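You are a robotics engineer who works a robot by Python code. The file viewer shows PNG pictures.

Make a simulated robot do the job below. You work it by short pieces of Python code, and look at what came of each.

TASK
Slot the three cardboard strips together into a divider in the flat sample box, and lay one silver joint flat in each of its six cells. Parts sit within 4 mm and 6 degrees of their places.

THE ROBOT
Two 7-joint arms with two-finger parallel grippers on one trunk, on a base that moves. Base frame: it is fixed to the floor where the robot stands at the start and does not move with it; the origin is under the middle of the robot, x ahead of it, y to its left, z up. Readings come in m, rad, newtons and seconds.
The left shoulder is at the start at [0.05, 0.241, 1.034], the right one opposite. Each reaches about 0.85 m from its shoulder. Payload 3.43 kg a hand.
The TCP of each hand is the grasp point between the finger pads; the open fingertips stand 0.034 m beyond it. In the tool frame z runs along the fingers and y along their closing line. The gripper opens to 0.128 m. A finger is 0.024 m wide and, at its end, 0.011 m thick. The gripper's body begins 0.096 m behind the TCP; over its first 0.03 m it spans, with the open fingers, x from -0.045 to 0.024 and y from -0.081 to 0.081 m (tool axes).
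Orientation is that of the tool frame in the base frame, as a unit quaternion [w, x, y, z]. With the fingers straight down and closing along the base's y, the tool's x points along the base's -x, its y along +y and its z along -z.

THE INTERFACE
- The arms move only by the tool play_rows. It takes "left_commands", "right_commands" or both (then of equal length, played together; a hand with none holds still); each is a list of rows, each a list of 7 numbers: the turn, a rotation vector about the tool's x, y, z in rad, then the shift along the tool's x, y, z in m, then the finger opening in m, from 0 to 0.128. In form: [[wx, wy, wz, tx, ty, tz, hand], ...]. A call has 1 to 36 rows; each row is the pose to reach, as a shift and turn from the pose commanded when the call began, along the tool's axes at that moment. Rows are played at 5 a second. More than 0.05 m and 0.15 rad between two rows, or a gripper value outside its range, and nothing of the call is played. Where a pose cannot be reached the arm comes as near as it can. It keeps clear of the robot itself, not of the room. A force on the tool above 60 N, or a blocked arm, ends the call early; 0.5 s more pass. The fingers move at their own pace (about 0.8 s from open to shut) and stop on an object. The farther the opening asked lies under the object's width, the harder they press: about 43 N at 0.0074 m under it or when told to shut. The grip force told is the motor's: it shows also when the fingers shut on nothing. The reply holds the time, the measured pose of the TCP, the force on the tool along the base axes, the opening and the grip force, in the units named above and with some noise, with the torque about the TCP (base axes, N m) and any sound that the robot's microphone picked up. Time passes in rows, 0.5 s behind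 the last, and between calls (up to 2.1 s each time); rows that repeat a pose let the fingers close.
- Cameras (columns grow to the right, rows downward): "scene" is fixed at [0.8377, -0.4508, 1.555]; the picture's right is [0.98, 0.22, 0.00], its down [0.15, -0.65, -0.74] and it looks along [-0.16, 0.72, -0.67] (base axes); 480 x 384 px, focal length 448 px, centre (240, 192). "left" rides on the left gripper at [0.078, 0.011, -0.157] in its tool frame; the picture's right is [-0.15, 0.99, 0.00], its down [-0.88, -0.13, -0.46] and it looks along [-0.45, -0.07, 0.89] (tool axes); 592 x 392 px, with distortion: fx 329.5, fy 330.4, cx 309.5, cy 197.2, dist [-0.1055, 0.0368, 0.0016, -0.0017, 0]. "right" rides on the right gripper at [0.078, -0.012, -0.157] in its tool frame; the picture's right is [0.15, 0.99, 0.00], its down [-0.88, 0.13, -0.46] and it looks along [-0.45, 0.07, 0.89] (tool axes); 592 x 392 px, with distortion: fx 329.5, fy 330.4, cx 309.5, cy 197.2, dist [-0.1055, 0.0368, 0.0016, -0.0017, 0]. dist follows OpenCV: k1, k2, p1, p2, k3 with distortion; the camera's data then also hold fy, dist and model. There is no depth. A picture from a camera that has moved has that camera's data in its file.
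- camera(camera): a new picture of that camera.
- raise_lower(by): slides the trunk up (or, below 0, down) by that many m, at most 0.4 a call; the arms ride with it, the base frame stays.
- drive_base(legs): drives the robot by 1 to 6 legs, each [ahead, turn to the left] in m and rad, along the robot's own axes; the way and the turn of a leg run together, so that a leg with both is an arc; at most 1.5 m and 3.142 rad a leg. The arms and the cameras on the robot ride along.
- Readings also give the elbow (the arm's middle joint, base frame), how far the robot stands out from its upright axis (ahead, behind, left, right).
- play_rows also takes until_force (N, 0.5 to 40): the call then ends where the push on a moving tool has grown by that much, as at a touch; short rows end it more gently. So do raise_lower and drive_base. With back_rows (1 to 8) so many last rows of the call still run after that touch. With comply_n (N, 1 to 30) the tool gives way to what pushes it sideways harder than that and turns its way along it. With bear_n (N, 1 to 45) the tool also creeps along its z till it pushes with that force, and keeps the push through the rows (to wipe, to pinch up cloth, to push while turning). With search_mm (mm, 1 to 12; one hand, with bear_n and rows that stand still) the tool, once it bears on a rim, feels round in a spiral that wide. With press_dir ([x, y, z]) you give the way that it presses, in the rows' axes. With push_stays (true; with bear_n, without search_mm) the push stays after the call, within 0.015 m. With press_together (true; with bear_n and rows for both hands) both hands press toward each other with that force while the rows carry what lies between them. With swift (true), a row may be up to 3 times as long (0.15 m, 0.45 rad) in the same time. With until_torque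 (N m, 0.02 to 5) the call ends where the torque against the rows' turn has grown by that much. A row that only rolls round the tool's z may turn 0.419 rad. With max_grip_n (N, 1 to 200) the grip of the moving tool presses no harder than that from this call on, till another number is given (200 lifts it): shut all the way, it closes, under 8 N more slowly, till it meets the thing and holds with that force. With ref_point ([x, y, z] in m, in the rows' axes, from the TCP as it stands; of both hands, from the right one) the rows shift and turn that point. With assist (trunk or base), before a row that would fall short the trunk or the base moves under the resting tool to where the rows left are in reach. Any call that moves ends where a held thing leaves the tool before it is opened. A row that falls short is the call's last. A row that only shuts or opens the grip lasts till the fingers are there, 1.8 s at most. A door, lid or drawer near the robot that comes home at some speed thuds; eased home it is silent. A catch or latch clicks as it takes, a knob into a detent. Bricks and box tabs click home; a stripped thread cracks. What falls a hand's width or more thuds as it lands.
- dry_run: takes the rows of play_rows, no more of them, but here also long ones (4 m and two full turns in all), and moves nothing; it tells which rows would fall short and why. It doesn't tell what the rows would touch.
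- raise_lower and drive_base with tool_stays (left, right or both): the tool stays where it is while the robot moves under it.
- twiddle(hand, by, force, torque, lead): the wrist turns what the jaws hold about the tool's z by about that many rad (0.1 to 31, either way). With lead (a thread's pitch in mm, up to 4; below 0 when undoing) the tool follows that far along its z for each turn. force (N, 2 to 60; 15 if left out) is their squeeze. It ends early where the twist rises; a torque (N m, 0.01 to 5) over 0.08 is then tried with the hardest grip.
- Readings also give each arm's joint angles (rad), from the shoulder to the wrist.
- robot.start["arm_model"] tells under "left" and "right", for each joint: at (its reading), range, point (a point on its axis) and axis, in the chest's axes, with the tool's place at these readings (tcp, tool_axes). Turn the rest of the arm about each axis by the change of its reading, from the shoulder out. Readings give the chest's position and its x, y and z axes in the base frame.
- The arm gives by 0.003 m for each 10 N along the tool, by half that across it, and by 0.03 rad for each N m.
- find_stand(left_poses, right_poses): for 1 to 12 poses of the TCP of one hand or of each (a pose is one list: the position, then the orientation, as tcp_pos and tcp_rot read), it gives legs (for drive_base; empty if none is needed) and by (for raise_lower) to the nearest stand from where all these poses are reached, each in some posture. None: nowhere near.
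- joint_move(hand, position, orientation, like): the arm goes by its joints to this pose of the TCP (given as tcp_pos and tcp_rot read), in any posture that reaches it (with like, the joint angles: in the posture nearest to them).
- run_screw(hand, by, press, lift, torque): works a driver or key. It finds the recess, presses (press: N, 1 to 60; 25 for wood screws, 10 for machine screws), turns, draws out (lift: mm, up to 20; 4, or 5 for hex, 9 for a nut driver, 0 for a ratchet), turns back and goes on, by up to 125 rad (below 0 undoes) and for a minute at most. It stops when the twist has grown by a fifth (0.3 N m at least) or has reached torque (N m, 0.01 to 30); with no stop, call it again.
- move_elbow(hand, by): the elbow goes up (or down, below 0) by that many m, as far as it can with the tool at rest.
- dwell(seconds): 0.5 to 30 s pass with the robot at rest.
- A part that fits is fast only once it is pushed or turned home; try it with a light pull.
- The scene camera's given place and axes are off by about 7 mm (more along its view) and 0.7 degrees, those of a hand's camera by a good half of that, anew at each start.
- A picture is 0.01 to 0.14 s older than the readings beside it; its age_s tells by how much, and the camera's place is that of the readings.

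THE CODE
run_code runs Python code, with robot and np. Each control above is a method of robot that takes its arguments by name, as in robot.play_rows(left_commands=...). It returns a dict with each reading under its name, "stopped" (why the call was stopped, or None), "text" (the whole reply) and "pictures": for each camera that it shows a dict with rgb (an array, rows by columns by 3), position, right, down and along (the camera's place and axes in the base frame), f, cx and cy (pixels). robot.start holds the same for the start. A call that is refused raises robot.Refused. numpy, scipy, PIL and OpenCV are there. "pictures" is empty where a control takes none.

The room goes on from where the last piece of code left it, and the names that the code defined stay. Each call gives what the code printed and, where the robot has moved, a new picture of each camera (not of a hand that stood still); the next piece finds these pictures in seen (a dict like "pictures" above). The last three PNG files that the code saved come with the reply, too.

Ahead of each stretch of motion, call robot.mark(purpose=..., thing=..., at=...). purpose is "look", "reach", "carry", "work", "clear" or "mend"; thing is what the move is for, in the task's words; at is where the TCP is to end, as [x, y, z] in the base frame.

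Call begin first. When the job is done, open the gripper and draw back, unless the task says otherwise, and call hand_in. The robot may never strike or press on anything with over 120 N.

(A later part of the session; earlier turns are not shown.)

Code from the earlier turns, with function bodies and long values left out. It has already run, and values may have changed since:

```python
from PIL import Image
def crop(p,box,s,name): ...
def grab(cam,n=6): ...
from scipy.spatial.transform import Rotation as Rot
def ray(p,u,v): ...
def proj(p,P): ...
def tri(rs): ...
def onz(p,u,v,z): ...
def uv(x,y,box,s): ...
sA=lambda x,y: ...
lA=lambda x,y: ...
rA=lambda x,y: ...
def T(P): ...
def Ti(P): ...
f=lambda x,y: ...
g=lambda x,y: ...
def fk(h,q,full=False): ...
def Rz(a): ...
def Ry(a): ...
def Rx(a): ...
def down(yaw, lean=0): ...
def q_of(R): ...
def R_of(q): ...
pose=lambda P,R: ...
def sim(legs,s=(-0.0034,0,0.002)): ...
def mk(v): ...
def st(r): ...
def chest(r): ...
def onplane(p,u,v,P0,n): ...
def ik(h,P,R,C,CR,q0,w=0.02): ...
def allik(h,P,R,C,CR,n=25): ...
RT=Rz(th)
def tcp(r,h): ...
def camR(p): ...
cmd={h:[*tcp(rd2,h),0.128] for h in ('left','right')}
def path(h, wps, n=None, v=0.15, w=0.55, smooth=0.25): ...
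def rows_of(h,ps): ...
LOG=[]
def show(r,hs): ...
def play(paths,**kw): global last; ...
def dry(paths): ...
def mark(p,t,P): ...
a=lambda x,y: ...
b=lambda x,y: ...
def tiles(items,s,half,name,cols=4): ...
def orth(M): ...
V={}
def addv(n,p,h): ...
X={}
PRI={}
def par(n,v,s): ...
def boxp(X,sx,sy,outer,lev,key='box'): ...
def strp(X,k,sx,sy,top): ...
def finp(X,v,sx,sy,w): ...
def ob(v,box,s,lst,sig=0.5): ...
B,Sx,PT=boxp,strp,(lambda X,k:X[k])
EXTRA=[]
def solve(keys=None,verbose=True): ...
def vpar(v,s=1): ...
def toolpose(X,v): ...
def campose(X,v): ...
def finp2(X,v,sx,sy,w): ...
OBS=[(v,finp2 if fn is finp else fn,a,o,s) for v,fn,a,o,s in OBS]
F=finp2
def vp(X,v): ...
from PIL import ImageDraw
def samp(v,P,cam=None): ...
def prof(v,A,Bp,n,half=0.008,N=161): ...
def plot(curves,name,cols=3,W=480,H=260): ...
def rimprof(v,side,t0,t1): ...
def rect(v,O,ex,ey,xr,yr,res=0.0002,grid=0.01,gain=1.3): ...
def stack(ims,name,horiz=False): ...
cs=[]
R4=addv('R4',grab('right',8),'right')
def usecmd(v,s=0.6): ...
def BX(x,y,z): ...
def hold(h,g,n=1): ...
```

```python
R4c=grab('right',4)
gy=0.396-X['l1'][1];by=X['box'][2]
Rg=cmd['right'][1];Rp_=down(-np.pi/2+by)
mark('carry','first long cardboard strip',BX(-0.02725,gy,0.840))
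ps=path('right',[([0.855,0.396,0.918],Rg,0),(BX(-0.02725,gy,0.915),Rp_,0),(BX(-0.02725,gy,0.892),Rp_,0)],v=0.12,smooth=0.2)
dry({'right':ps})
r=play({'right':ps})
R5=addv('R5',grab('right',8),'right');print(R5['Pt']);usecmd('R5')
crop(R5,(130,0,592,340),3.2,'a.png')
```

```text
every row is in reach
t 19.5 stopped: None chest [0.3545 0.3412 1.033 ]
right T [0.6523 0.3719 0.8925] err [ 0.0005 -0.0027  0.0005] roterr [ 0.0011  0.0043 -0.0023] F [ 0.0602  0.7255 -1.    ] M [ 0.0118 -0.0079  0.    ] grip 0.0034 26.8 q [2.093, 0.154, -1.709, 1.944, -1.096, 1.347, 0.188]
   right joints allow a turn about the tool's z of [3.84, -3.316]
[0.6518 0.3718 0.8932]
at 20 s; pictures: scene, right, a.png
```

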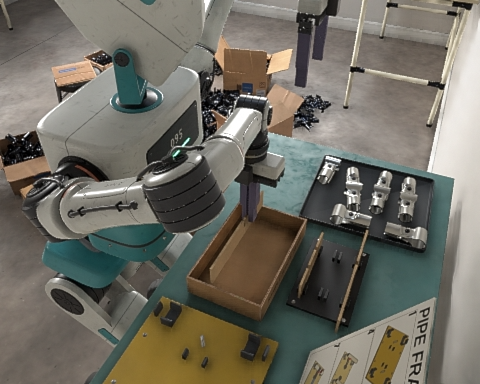

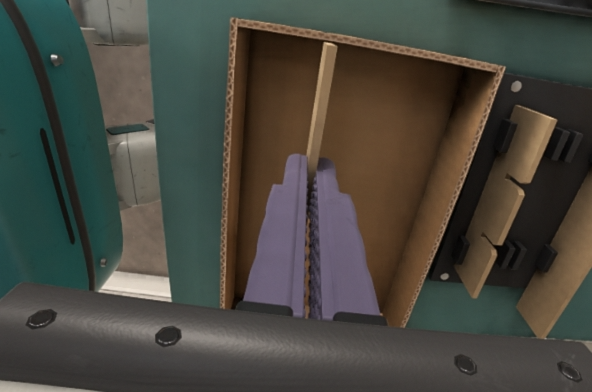

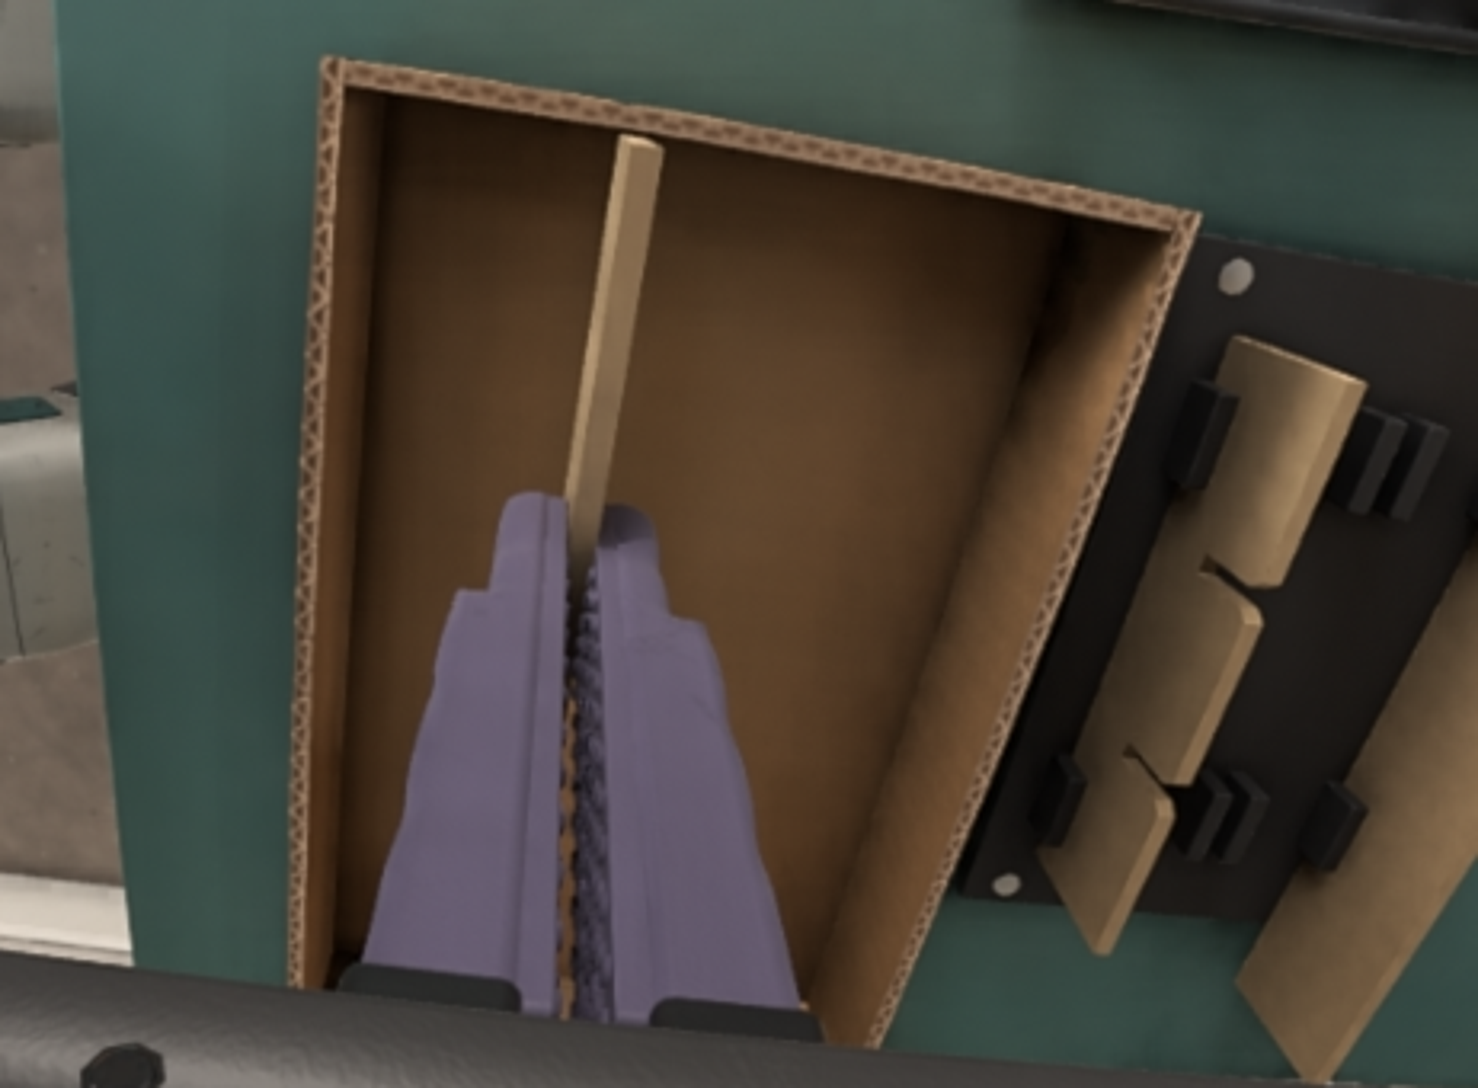

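```python
vpar('R5',3)
ob('R5',(130,0),3.2,[(B,(-1,1,1,'t'),(323,56)),(B,(1,1,1,'t'),(1202,212)),(B,(-1,1,0,'t'),(345,86)),(B,(1,1,0,'t'),(1172,233)),(B,(-1,1,0,'f'),(386,95)),(PT,('sc2',),(1236,275)),(PT,('sc1',),(1006,885)),(Sx,('s',-1,1,0),(1236,336)),(Sx,('s',1,1,1),(1368,383)),(Sx,('s',1,-1,1),(1108,955)),(Sx,('l2',-1,-1,0),(1237,984))],.4)
OBS=[o for o in OBS if not(o[0]=='R5' and o[2]==(-1,1,0,'f'))]
# line observations: pixel points lying on a model line
LOBS=[]
def lres(Y,cams):
    out=[np.zeros(0)]
    for v,fa,pts,sig in LOBS:
        A,Bp=fa(Y);c=cams[v];n=np.cross(A-c['position'],Bp-c['position']);n/=np.linalg.norm(n)
        nc=np.array([n@c['right'],n@c['down'],n@c['along']])
        out.append((pts@nc)/np.hypot(nc[0],nc[1])*330/sig)
    return np.concatenate(out)
EXTRA[:]=[lres]
def norm_pts(v,P):
    c=vp(X,v);Q=P-c['position'];q=np.stack([Q@c['right'],Q@c['down'],Q@c['along']],1);return q/q[:,2:]
def rimline(side):
    s=1 if side[1]=='+' else -1
    if side[0]=='x': return lambda Y:(boxp(Y,s,-1,1,'t'),boxp(Y,s,1,1,'t'))
    return lambda Y:(boxp(Y,-1,s,1,'t'),boxp(Y,1,s,1,'t'))
def edgeobs(v,fa,n,t0,t1,k=4,half=0.003,sign=-1,sig=0.25,add=True,ch=lambda c:c[:,0]):
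    A,Bp=fa(X);ts=np.linspace(t0,t1,k+1);P=[];offs=[]
    for a_,b_ in zip(ts[:-1],ts[1:]):
        o,c=prof(v,A+(Bp-A)*a_,A+(Bp-A)*b_,n,half);gr=sign*np.gradient(ch(c));i=np.argmax(gr)
        lo=hi=i
        while lo>0 and gr[lo]>gr[i]*.5: lo-=1
        while hi<len(o)-1 and gr[hi]>gr[i]*.5: hi+=1
        w=np.clip(gr[lo:hi+1]-gr[i]*.5,0,None);e=(w@o[lo:hi+1])/w.sum();offs.append(e);P.append(A+(Bp-A)*(a_+b_)/2+e*n)
    if add: LOBS.append((v,fa,norm_pts(v,np.array(P)),sig))
    return np.round(np.array(offs)*1e3,2)
def rimobs(v,side,t0,t1,**kw):
    Rb=Rz(X['box'][2]);s=1 if side[1]=='+' else -1
    print(v,side,edgeobs(v,rimline(side),Rb[:,0 if side[0]=='x' else 1]*s,t0,t1,**kw))
solve(verbose=False)
for a_ in [('R1','x-',.05,.95),('R1','x+',.05,.85),('R1','y-',.05,.95),('R1','y+',.05,.7),('R2','x+',.05,.95),('R2','y-',.7,.95),('R2','y+',.4,.95),('R3','x+',.1,.95),('R4','x+',.4,.95),('R5','x-',.25,.97),('R5','x+',.25,.97),('R5','y+',.03,.97),('L2','x-',.1,.95),('L2','x+',.05,.95),('L2','y-',.3,.7),('L1','y-',.1,.3)]: rimobs(*a_,half=.0015)
LOBS.pop()
solve()
print(V['R5']['Pt'],toolpose(X,'R5')[0])
```

```text
R1 x- [0.16 0.38 0.37 0.12]
R1 x+ [0.23 0.28 0.6  0.84]
R1 y- [0.06 0.21 0.15 0.42]
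R1 y+ [-0.05 -0.11 -0.11 -0.05]
R2 x+ [0.14 0.24 0.68 0.86]
R2 y- [0.5  0.65 0.69 0.57]
R2 y+ [0.14 0.26 0.04 0.19]
R3 x+ [-0.51 -0.44  0.08  0.28]
R4 x+ [-0.01  0.31  0.34  0.09]
R5 x- [0.82 0.73 0.63 0.24]
R5 x+ [0.07 0.34 0.46 0.32]
R5 y+ [ 0.05 -0.05 -0.14 -0.05]
L2 x- [0.22 0.2  0.21 0.07]
L2 x+ [0.65 0.67 0.9  0.93]
L2 y- [-0.22 -0.02 -0.06 -0.  ]
L1 y- [-0.33 -0.26  0.08 -0.37]
right [ 0.0006 -0.0032  0.0106 -0.0016  0.001  -0.002 ] +- [0.0004 0.0013 0.0026 0.0016 0.0018 0.0014]
left [ 0.0004  0.0015 -0.0034  0.0003  0.0001 -0.0059] +- [0.0005 0.0013 0.0026 0.0024 0.0021 0.0016]
scene [ 0.0039 -0.0034 -0.0109  0.008   0.0074  0.0066] +- [0.004  0.0042 0.0039 0.0044 0.004  0.0037]
box [ 0.6771  0.3199 -0.0367] +- [0.0004 0.0004 0.0014]
boxd [0.1589 0.2532 0.0046 0.8295 0.781  0.7827] +- [0.0003 0.0005 0.0001 0.0029 0.003  0.003 ]
sd [0.2518 0.1574 0.0049 0.0434 0.7878] +- [0.0005 0.0004 0.0003 0.0006 0.003 ]
s [ 0.8095  0.3429 -0.0102 -0.0043] +- [0.0004 0.0004 0.0025 0.0064]
l1 [ 0.8547  0.3425 -0.0093 -0.0132] +- [0.0005 0.0004 0.0019 0.0081]
l2 [ 0.8999  0.3418 -0.008  -0.0125] +- [0.0005 0.0005 0.0023 0.0081]
sc1 [0.8013 0.2508 0.7878] +- [0.0006 0.0006 0.003 ]
sc2 [0.8034 0.4351 0.7873] +- [0.0004 0.0004 0.003 ]
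fin [0.0117 0.0331 0.0003] +- [0.0001 0.0028 0.0002]
nL0 [ 0.0004 -0.      0.0007  0.0001 -0.0016 -0.0002] +- [0.0009 0.0009 0.001  0.0018 0.0019 0.0018]
nL1 [ 0. -0. -0. -0. -0.  0.] +- [0.001 0.001 0.001 0.002 0.002 0.002]
nL2 [-0.0011  0.0002 -0.0002  0.0005  0.0019 -0.0004] +- [0.0008 0.0007 0.0008 0.0017 0.002  0.0016]
nR0 [-0.0002 -0.     -0.0002 -0.0003  0.      0.0001] +- [0.0008 0.0008 0.0009 0.0019 0.0019 0.0019]
nR1 [-0.0005  0.0014  0.      0.0001  0.0004  0.0007] +- [0.0006 0.0006 0.0005 0.0017 0.0016 0.0011]
nR2 [-0.0012 -0.0002 -0.0016 -0.001  -0.0001  0.0004] +- [0.0006 0.0006 0.0006 0.0018 0.0018 0.0013]
nR3 [ 0.0007  0.0009 -0.0004  0.0011 -0.0011  0.0001] +- [0.0004 0.0004 0.0005 0.0018 0.0019 0.0012]
fs [0.0001 0.0002] +- [0.0005 0.0004]
nR4 [ 0.0002 -0.0002  0.0002 -0.0004 -0.0004  0.0001] +- [0.0003 0.0003 0.0003 0.0009 0.0009 0.0008]
nR5 [ 0.0006 -0.0006 -0.0001  0.0001  0.0054 -0.0013] +- [0.0005 0.0004 0.0005 0.0023 0.0034 0.0012]
rms 0.3537062500884852
L2 (1, 1, 1, 'b') [0.0304 1.0334]
R3 (-1, -1, 0, 'f') [-0.4012 -1.1928]
R3 ('l1', -1, 1, 1) [1.3385 0.1156]
[0.6518 0.3746 0.892 ] [0.6524 0.374  0.8919]
at 20 s; pictures: none, as the robot has not moved
```

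```python
def RTab(rv): return RT@Rot.from_rotvec(rv).as_matrix()@RT.T
def zrows(P,R,zs,g): return [(Ti([P[0],P[1],z]),R,g) for z in zs]
Pp=T(cmd['right'][0])+[-0.0004,0.0001,0];Rp1=RTab([0,-0.003,0.0007])@cmd['right'][1]
zs=[0.890,0.887,0.884,0.880,0.875,0.870,0.865,0.860,0.855,0.850,0.846,0.8435,0.842,0.841,0.840,0.839,0.838,0.837,0.836]
r=play({'right':zrows(Pp,Rp1,zs,0)},until_force=3)
R6=addv('R6',grab('right',8),'right');print(R6['Pt']);vpar('R6',3)
crop(R6,(130,0,592,340),3.2,'a.png')
```

```text
t 23.6 stopped: stopped in row 18 (right hand): the force on the tool changed by as much as was asked; the commanded pose now lies on the row's line, as far along as the tool got chest [0.3545 0.3412 1.033 ]
right T [0.6513 0.3741 0.8399] err [0. 0. 0.] roterr [0. 0. 0.] F [-0.4332 -0.9013  0.3   ] M [0.0079 0.0118 0.03  ] grip 0.0034 26.2 q [2.018, 0.12, -1.801, 1.988, -1.22, 1.253, 0.246]
   right joints allow a turn about the tool's z of [3.491, -3.316]
   stopped in row 18 (right hand) the force on the tool changed by as much as was asked; the commanded pose now lies on the row's line, as far along as the tool got
[0.651  0.3724 0.8408]
at 24 s; pictures: scene, right, a.png
```

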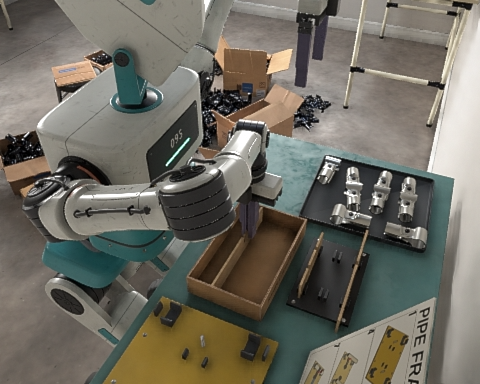

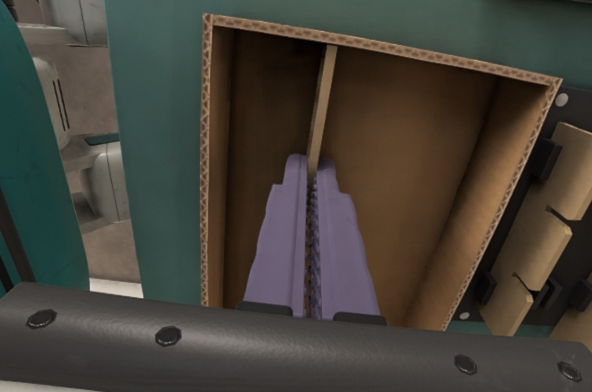

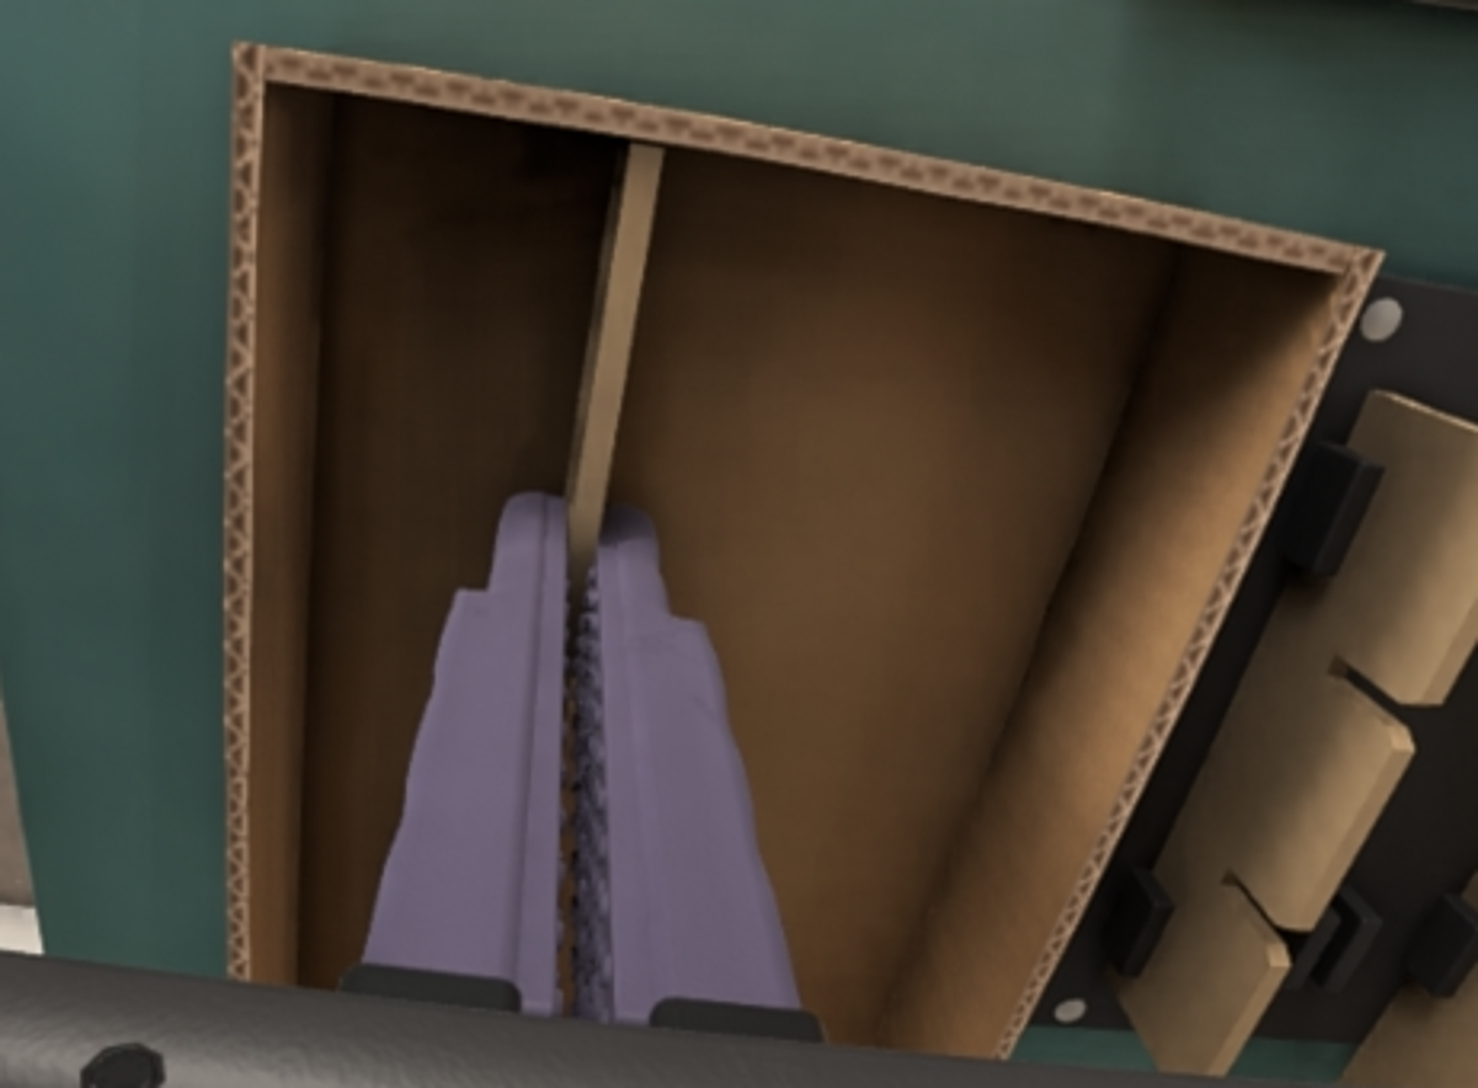

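```python
cmd['right']=[Ti([Pp[0],Pp[1],0.8397]),Rp1,0.0]
def play(paths,**kw):
    global last
    r=robot.play_rows(**{h+'_commands':rows_of(h,ps) for h,ps in paths.items()},**kw)
    for h,ps in paths.items():
        if r['stopped'] and 'row\'s line' in r['stopped']:
            P=tcp(r,h)[0];al=[tuple(cmd[h])]+list(ps);best=None
            for a_,b_ in zip(al[:-1],al[1:]):
                d=b_[0]-a_[0];t=np.clip((P-a_[0])@d/max(d@d,1e-12),0,1);Q=a_[0]+t*d;e=np.linalg.norm(Q-P)
                if best is None or e<=best[0]: best=(e,Q,a_[1]@Rot.from_rotvec(t*Rot.from_matrix(a_[1].T@b_[1]).as_rotvec()).as_matrix(),b_[2])
            cmd[h]=list(best[1:])
        elif r['stopped']: cmd[h]=[*tcp(r,h),ps[-1][2]]
        else: cmd[h]=list(ps[-1])
    last=r;LOG.append(r);show(r,paths.keys());return r
usecmd('R6',1.5)
ob('R6',(130,0),3.2,[(B,(-1,1,1,'t'),(233,41)),(B,(1,1,1,'t'),(1386,251)),(B,(-1,1,0,'t'),(265,82)),(B,(1,1,0,'t'),(1341,276)),(PT,('sc2',),(1381,319)),(PT,('sc1',),(1070,1011)),(Sx,('s',-1,1,0),(1376,391))],.4)
solve(['nR6'],False)
for a_ in [('R6','x-',.4,.97),('R6','x+',.4,.97),('R6','y+',.03,.97)]: rimobs(*a_,half=.0015)
solve(verbose=False)
for k in ('right','box','boxd','nR5','nR6','l2','s'):print(k,X[k])
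def boxtop(v,z=0.8284,xr=(-.09,.09),yr=(-.135,.135),res=0.0002,**kw):
    Rb=Rz(X['box'][2]);return rect(v,BX(0,0,z),Rb[:,0],Rb[:,1],xr,yr,res,**kw)
def xprof(v,x,y0,y1,z=0.8284): return ('%s x%.1f y%d'%(v,x*1e3,(y0+y1)*500),*prof(v,BX(x,y0,z),BX(x,y1,z),Rz(X['box'][2])[:,0]))
plot([xprof('R6',-.02725,.11,.12),xprof('R6',-.02725,.09,.10),xprof('R6',-.02725,.077,.085)],'a.png')
```

```text
R6 x- [ 0.1   0.21  0.16 -0.14]
R6 x+ [-0.17 -0.06  0.14  0.02]
R6 y+ [-0.08 -0.15 -0.16 -0.05]
right [ 0.0007 -0.0033  0.0106 -0.0019  0.0004 -0.0021]
box [ 0.677   0.3199 -0.0366]
boxd [0.159  0.2532 0.0046 0.8295 0.781  0.7828]
nR5 [ 0.0003 -0.0006 -0.0001  0.0007  0.0031 -0.001 ]
nR6 [ 0.0007 -0.0004 -0.0002 -0.0002  0.0011 -0.0016]
l2 [ 0.8997  0.3418 -0.0079 -0.0098]
s [ 0.8095  0.3429 -0.0106 -0.0062]
at 24 s; pictures: a.png
```

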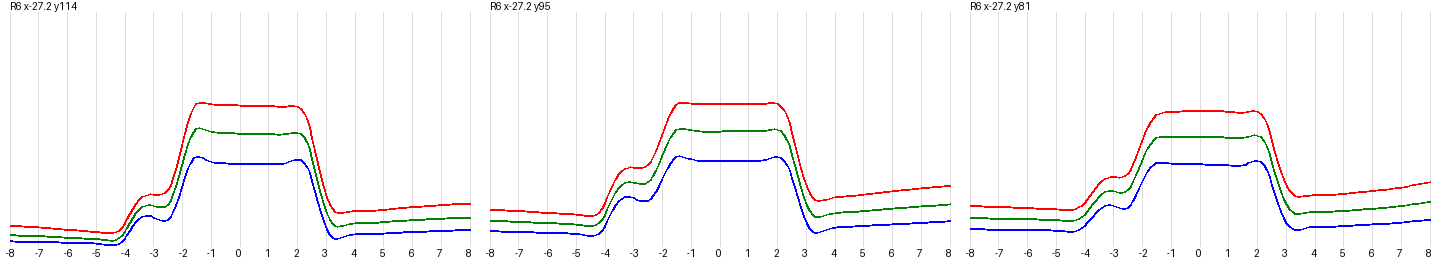

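```python
mark('clear','first long cardboard strip',[Pp[0],Pp[1],0.89])
r=play({'right':hold('right',0.022)})
R7=addv('R7',grab('right',6),'right');usecmd('R7',1.5);X['nR7']=X['nR6'].copy()
plot([xprof('R7',-.02725,.11,.12),xprof('R7',-.02725,.03,.04),xprof('R7',-.02725,-.02,-.01)],'a.png')
```

```text
t 24.4 stopped: None chest [0.3545 0.3412 1.033 ]
right T [0.6515 0.374  0.8399] err [ 0.0001 -0.0006  0.0002] roterr [-0.0024 -0.0029 -0.003 ] F [-0.235   0.1573 -1.4   ] M [ 0.0235 -0.0157  0.01  ] grip 0.0224 0.1 q [2.018, 0.12, -1.801, 1.988, -1.22, 1.251, 0.246]
   left_mean force [0.13, 0.08, 0.25]
   right_mean force [0.01, -0.2, 0.06]
   right joints allow a turn about the tool's z of [3.491, -3.316]
at 24 s; pictures: scene, right, a.png
```

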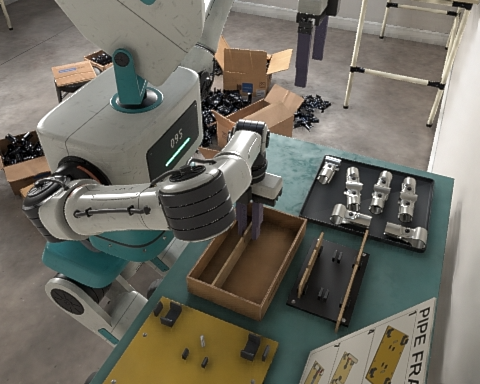

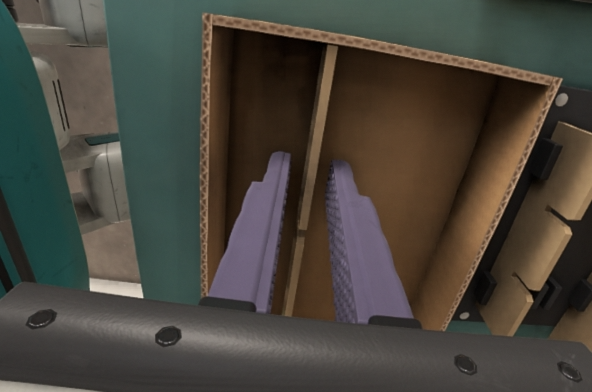

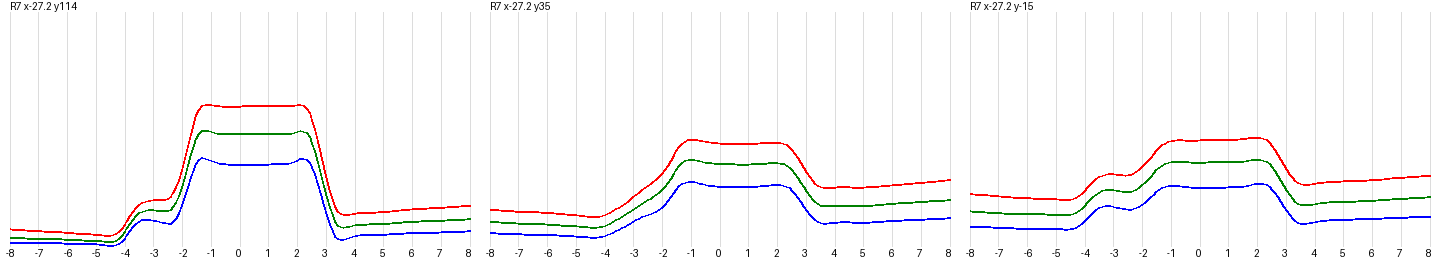

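```python
G2=[0.9001,0.3953,0.8425]
mark('reach','second long cardboard strip',G2)
ps=path('right',[([Pp[0],Pp[1],0.9],Rp1,.022),([G2[0],G2[1],0.9],Rg,.022),(G2,Rg,.022)],v=0.15,smooth=0.2)
dry({'right':ps})
r=play({'right':ps})
R8=addv('R8',grab('right',8),'right');usecmd('R8',1)
crop(R8,(100,0,500,320),3.5,'a.png')
```

```text
every row is in reach
t 27.7 stopped: None chest [0.3535 0.343  1.0338]
right T [0.8991 0.3949 0.8412] err [-0.001  -0.0004 -0.0013] roterr [ 0.0056  0.0005 -0.0037] F [ 0.0388 -0.1962  0.    ] M [-0.0059 -0.0216 -0.01  ] grip 0.0224 0.1 q [1.775, -0.112, -1.824, 0.853, -1.232, 1.499, -0.613]
   right joints allow a turn about the tool's z of [3.665, -2.269]
at 28 s; pictures: scene, right, a.png
```

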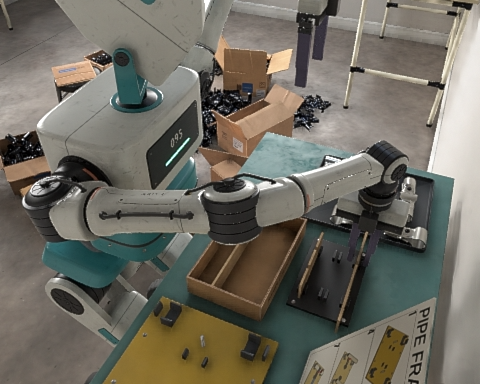

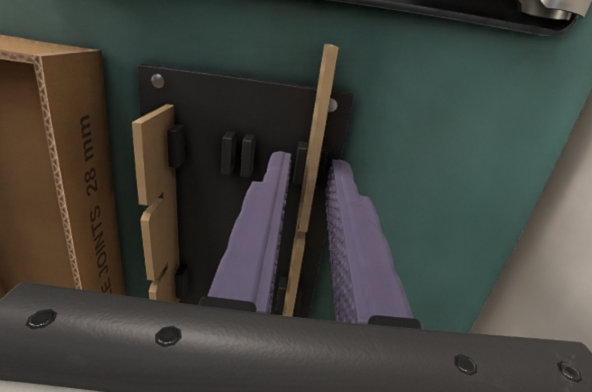

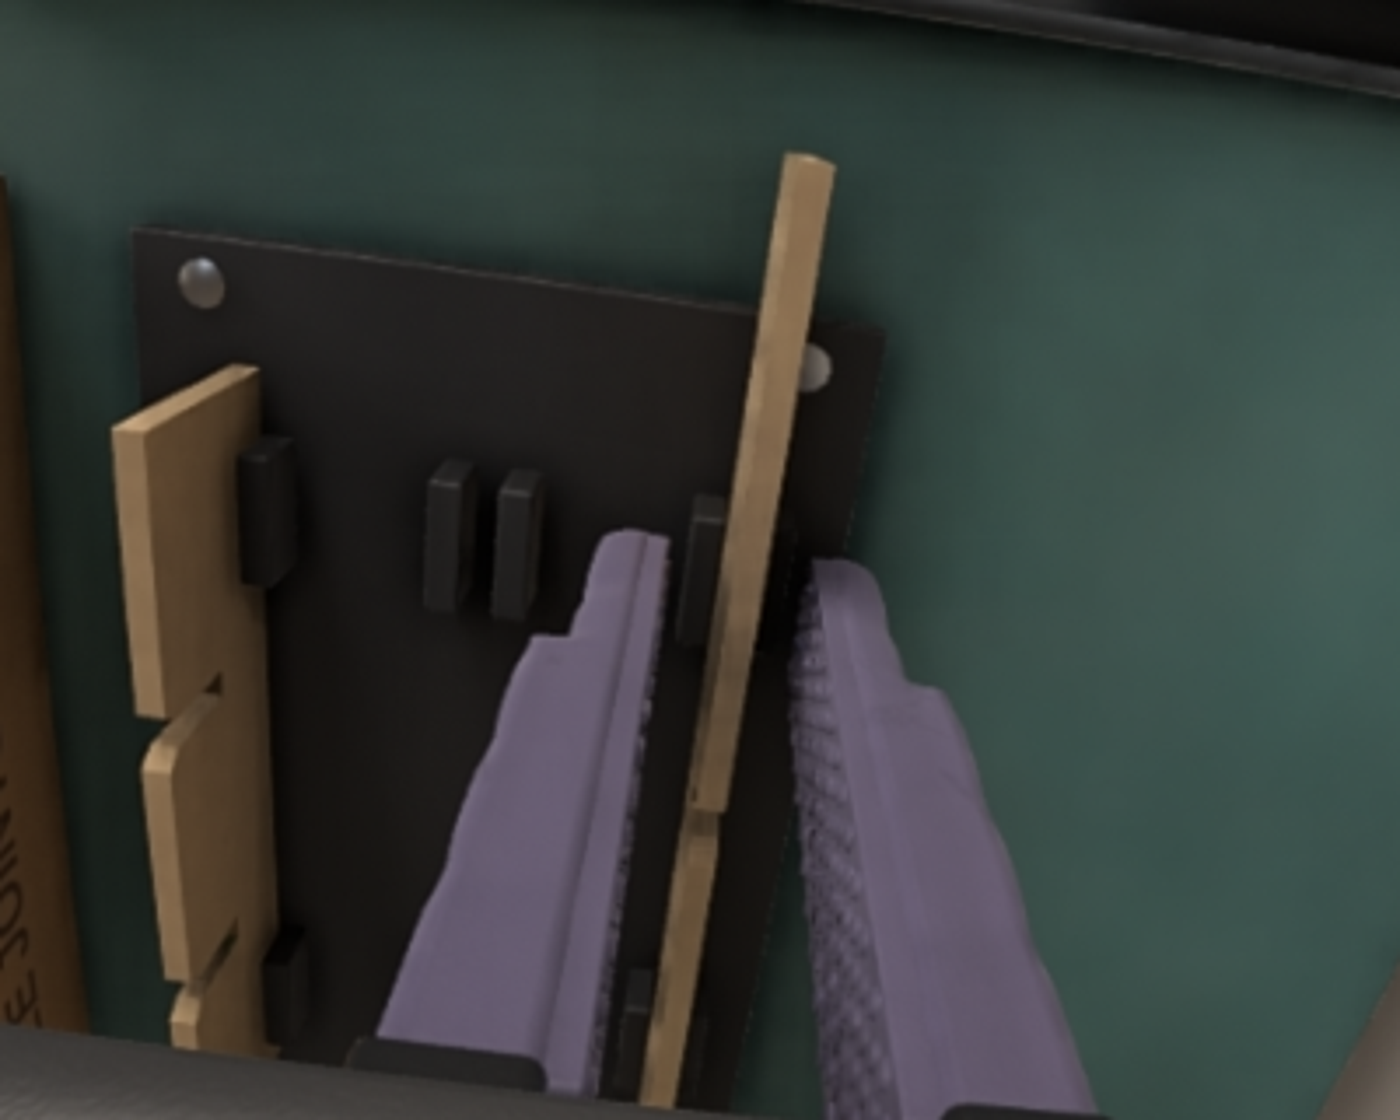

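```python
r=play({'right':hold('right',0.0)})
Pq=Pp+Rz(X['box'][2])@np.array([0.0543,0.0004,0])
mark('carry','second long cardboard strip',[Pq[0],Pq[1],0.84])
ps=path('right',[([G2[0],G2[1],0.918],Rg,0),([Pq[0],Pq[1],0.915],Rp1,0),([Pq[0],Pq[1],0.892],Rp1,0)],v=0.12,smooth=0.2)
dry({'right':ps})
r=play({'right':ps})
R9=addv('R9',grab('right',8),'right');usecmd('R9',2)
crop(R9,(30,0,492,340),3.2,'a.png')
for it in range(2):
    LOBS[:]=[l for l in LOBS if l[0]!='R9']
    for a_ in [('R9','x-',.3,.97),('R9','x+',.5,.97),('R9','y+',.03,.97)]: rimobs(*a_,half=.002)
    solve(['nR9'],False)
print(X['nR9'])
plot([xprof('R9',-.02725,.11,.12),xprof('R9',-.02725,.03,.04),xprof('R9',-.02725,-.03,-.02),xprof('R9',.02725,.11,.12,.8807),xprof('R9',.02725,.08,.09,.8807)],'b.png')
```

```text
t 29.6 stopped: None chest [0.3535 0.343  1.0337]
right T [0.8991 0.3948 0.8412] err [-0.001  -0.0005 -0.0013] roterr [ 0.0056  0.0005 -0.0037] F [-0.6468  0.1778  0.1   ] M [ 0.0353 -0.0236  0.    ] grip 0.0036 26.5 q [1.775, -0.11, -1.824, 0.853, -1.234, 1.499, -0.613]
   left_mean force [0.17, -0.07, 0.09]
   right_mean force [-0.06, -0.05, 0.0]
   right joints allow a turn about the tool's z of [3.665, -2.269]
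every row is in reach
t 33.0 stopped: None chest [0.3535 0.343  1.0339]
right T [0.7044 0.3721 0.8929] err [-0.0012 -0.001   0.0009] roterr [ 0.0017 -0.0011  0.0054] F [1.1577 0.3312 1.3   ] M [0.0177 0.0137 0.    ] grip 0.0036 27.0 q [2.04, 0.169, -1.737, 1.801, -1.136, 1.395, 0.033]
   right joints allow a turn about the tool's z of [3.84, -3.142]
R9 x- [ 0.36 -0.18 -0.44 -1.12]
R9 x+ [0.38 0.74 0.94 0.91]
R9 y+ [ 0.68  0.34  0.07 -0.06]
R9 x- [ 0.17  0.01  0.08 -0.2 ]
R9 x+ [-0.11  0.08  0.11 -0.09]
R9 y+ [ 0.02 -0.06 -0.03  0.06]
[-0.0006 -0.0003 -0.0002  0.0035  0.0002  0.0069]
at 33 s; pictures: scene, right, a.png, b.png
```

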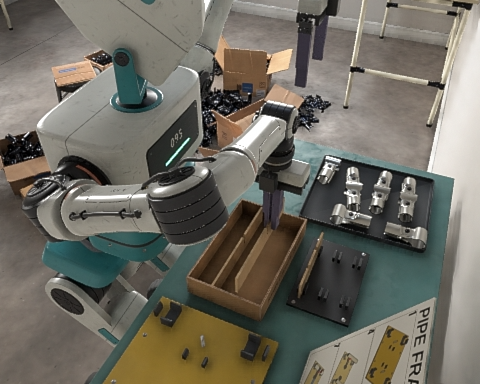

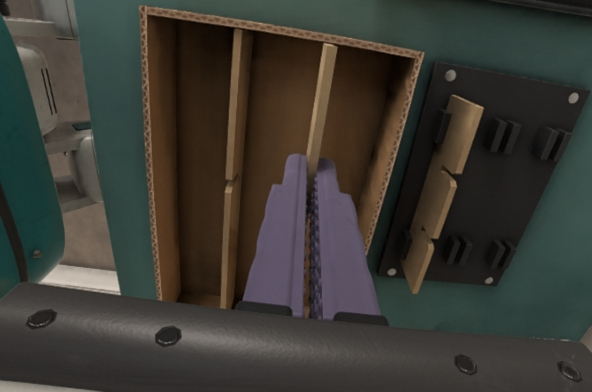

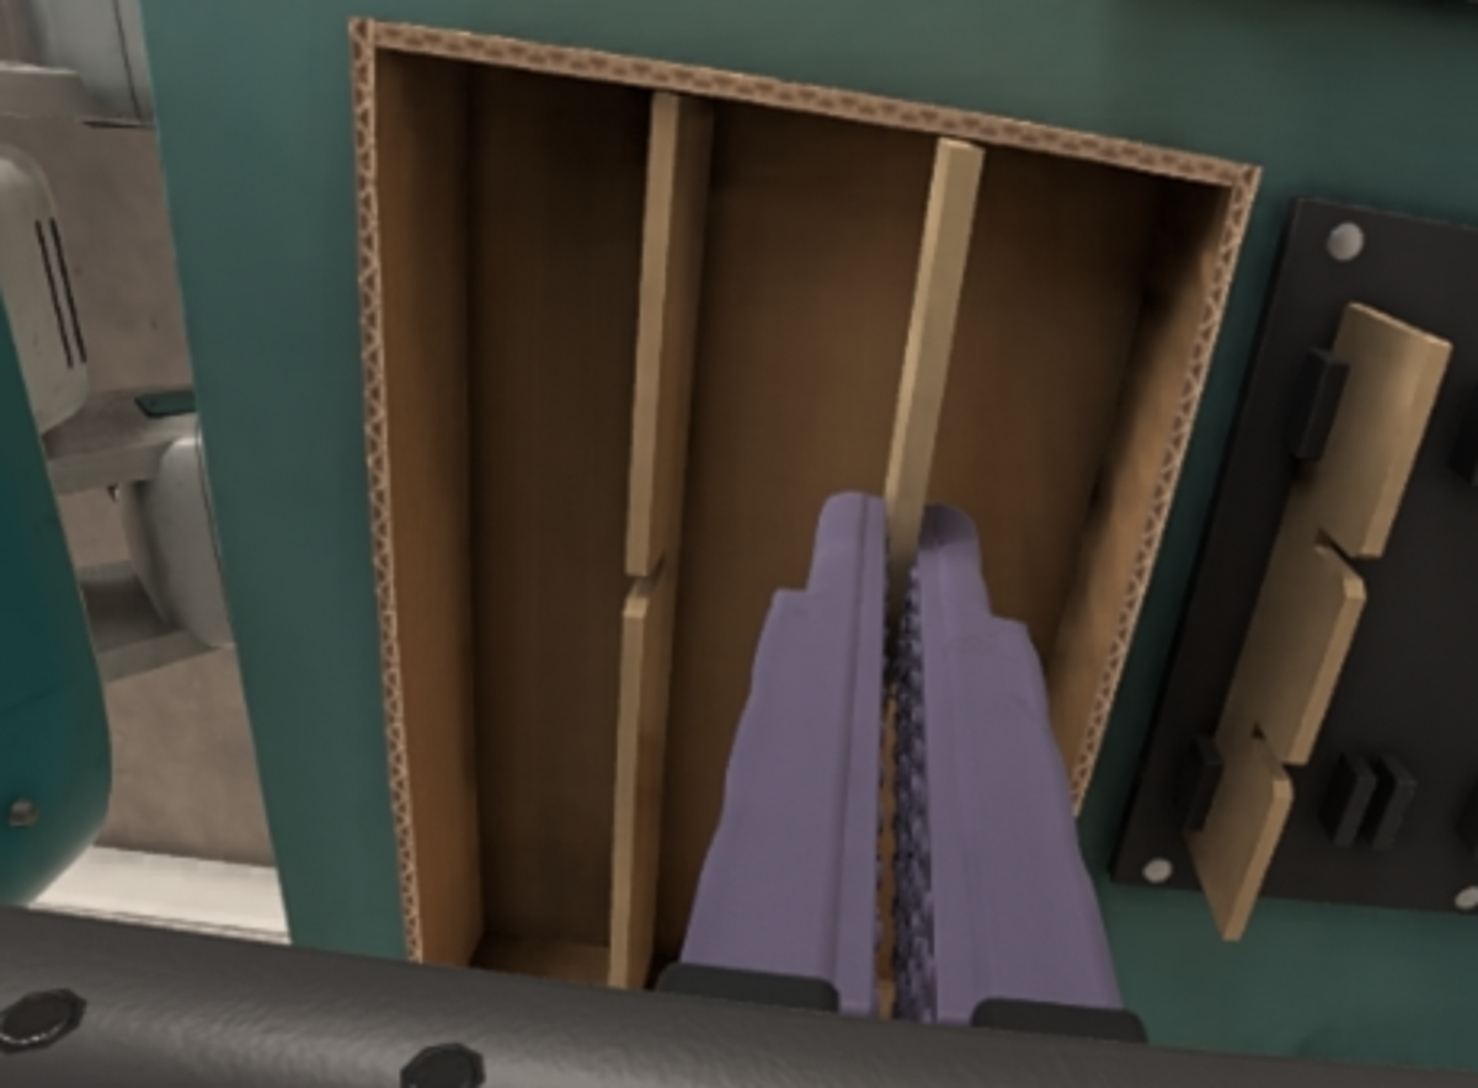

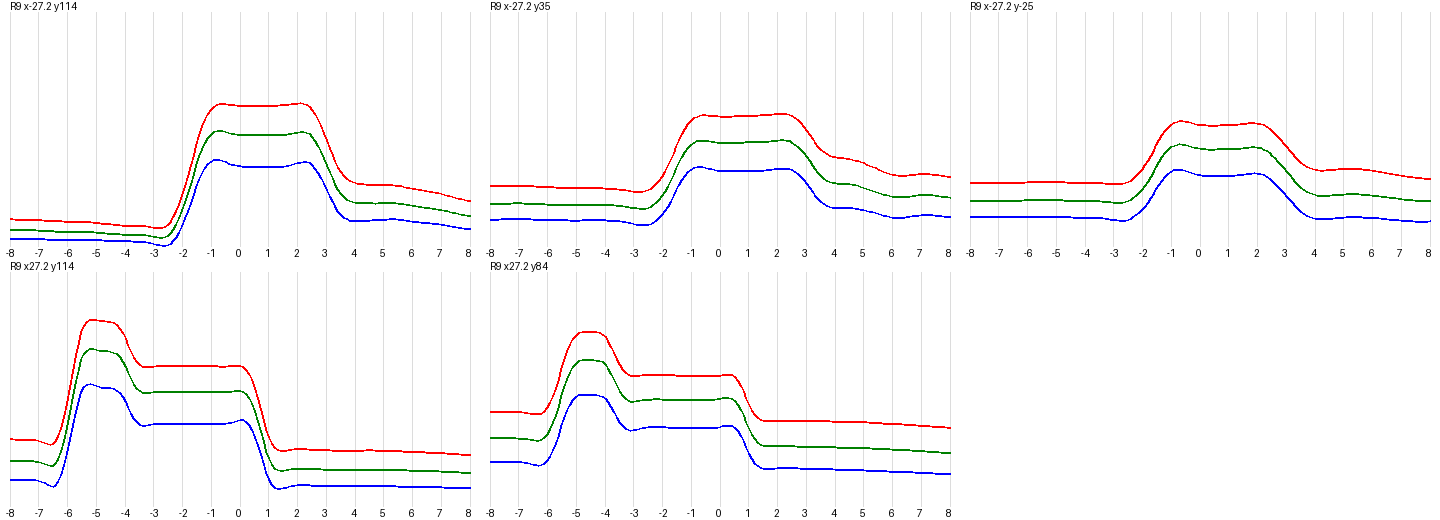

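```python
Pq2=Pq+[0.0013,-0.0001,0];Rq=RTab([-0.002,0,-0.005])@Rp1
ps=path('right',[([Pq2[0],Pq2[1],0.88],Rq,0),([Pq2[0],Pq2[1],0.844],Rq,0)],v=0.025)
r=play({'right':ps},until_force=3)
def loc(v,h,sides,s=2,n=6):
    addv(v,grab(h,n),h);usecmd(v,s)
    for it in range(3):
        LOBS[:]=[l for l in LOBS if l[0]!=v]
        Rb=Rz(X['box'][2]);o=[]
        for side,t0,t1 in sides:
            o.append(edgeobs(v,rimline(side),Rb[:,0 if side[0]=='x' else 1]*(1 if side[1]=='+' else -1),t0,t1,half=.002 if it==0 else .0012))
        if it<2: solve(['n'+v],False)
    print(v,o,X['n'+v]);return V[v]
R10=loc('R10','right',[('x-',.45,.97),('x+',.6,.97),('y+',.3,.97)])
plot([xprof('R10',-.02725,.11,.12),xprof('R10',-.02725,.03,.04),xprof('R10',-.02725,-.02,-.01),xprof('R10',.02725,.11,.12,.8327),xprof('R10',.02725,.08,.09,.8327)],'b.png')
```

```text
t 35.8 stopped: None chest [0.3535 0.343  1.0339]
right T [0.7065 0.3718 0.8441] err [-0.0004 -0.0012  0.0001] roterr [ 0.0037 -0.0011  0.002 ] F [-0.1379 -0.3331 -0.2   ] M [ 0.0294  0.0058 -0.01  ] grip 0.0036 26.4 q [1.965, 0.155, -1.81, 1.831, -1.23, 1.312, 0.073]
   right joints allow a turn about the tool's z of [3.665, -3.142]
R10 [array([ 0.01,  0.18,  0.06, -0.2 ]), array([-0.05,  0.08,  0.07, -0.09]), array([-0.01, -0.05,  0.03,  0.04])] [ 0.0003 -0.0002 -0.0002  0.007  -0.0003  0.0025]
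at 36 s; pictures: scene, right, b.png
```

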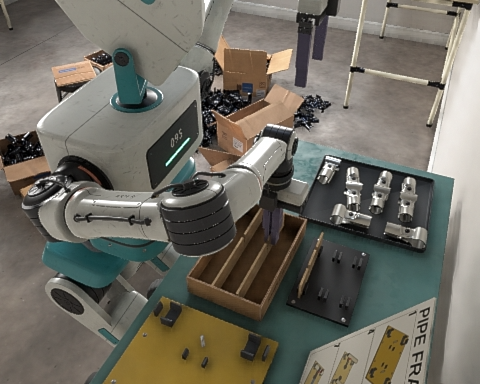

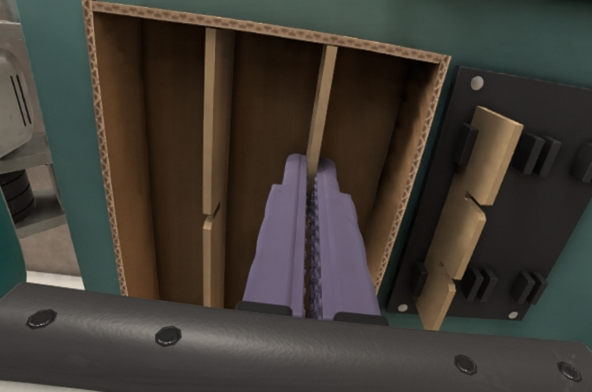

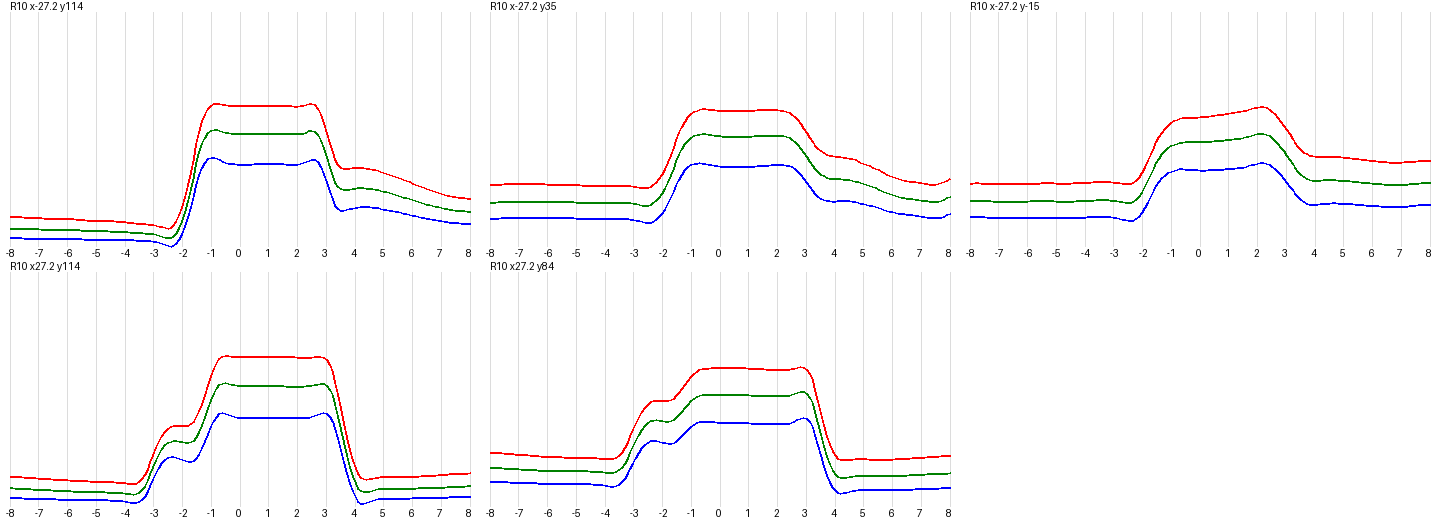

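```python
Pq3=Pq2+[-0.0006,0,0]
r=play({'right':zrows(Pq3,Rq,[0.843,0.842,0.841,0.840,0.839,0.838,0.837,0.836],0)},until_force=3)
if r['stopped'] and abs(r['right_tcp_pos'][2]-0.840)<0.002:
    mark('clear','second long cardboard strip',[Pq3[0],Pq3[1],0.89])
    r=play({'right':hold('right',0.022)})
R11=loc('R11','right',[('x-',.45,.95),('x+',.6,.97),('y+',.3,.97)])
plot([xprof('R11',-.02725,.11,.12),xprof('R11',-.02725,.03,.04),xprof('R11',-.02725,-.02,-.01),xprof('R11',.02725,.11,.12),xprof('R11',.02725,.03,.04),xprof('R11',.02725,-.02,-.01)],'b.png')
boxtop('R11',yr=(-.03,.135),res=.00014).save('a.png')
```

```text
t 38.0 stopped: stopped in row 8 (right hand): the force on the tool changed by as much as was asked; the commanded pose now lies on the row's line, as far along as the tool got chest [0.3534 0.343  1.0339]
right T [0.7052 0.3725 0.8387] err [-0.0012 -0.0004  0.    ] roterr [ 0.0053 -0.0024  0.002 ] F [-0.1389 -0.843   1.2   ] M [0.0471 0.0195 0.03  ] grip 0.0036 26.6 q [1.957, 0.152, -1.817, 1.834, -1.243, 1.304, 0.079]
   right joints allow a turn about the tool's z of [3.491, -3.142]
   stopped in row 8 (right hand) the force on the tool changed by as much as was asked; the commanded pose now lies on the row's line, as far along as the tool got
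t 38.6 stopped: None chest [0.3535 0.343  1.0339]
right T [0.7052 0.3725 0.8386] err [-0.0012 -0.0004 -0.0001] roterr [ 0.0053 -0.0024  0.002 ] F [-1.0208 -0.5079  0.7   ] M [ 0.0196  0.0039 -0.03  ] grip 0.0218 0.0 q [1.957, 0.152, -1.817, 1.834, -1.243, 1.302, 0.079]
   left_mean force [-0.02, 0.22, 0.02]
   right_mean force [0.34, -0.25, 0.03]
   right joints allow a turn about the tool's z of [3.491, -3.142]
R11 [array([ 0.02,  0.17,  0.06, -0.22]), array([-0.08,  0.08,  0.1 , -0.09]), array([-0.02, -0.04,  0.01,  0.05])] [ 0.0002  0.0001 -0.0005  0.0076 -0.0003  0.0026]
at 39 s; pictures: scene, right, b.png, a.png
```

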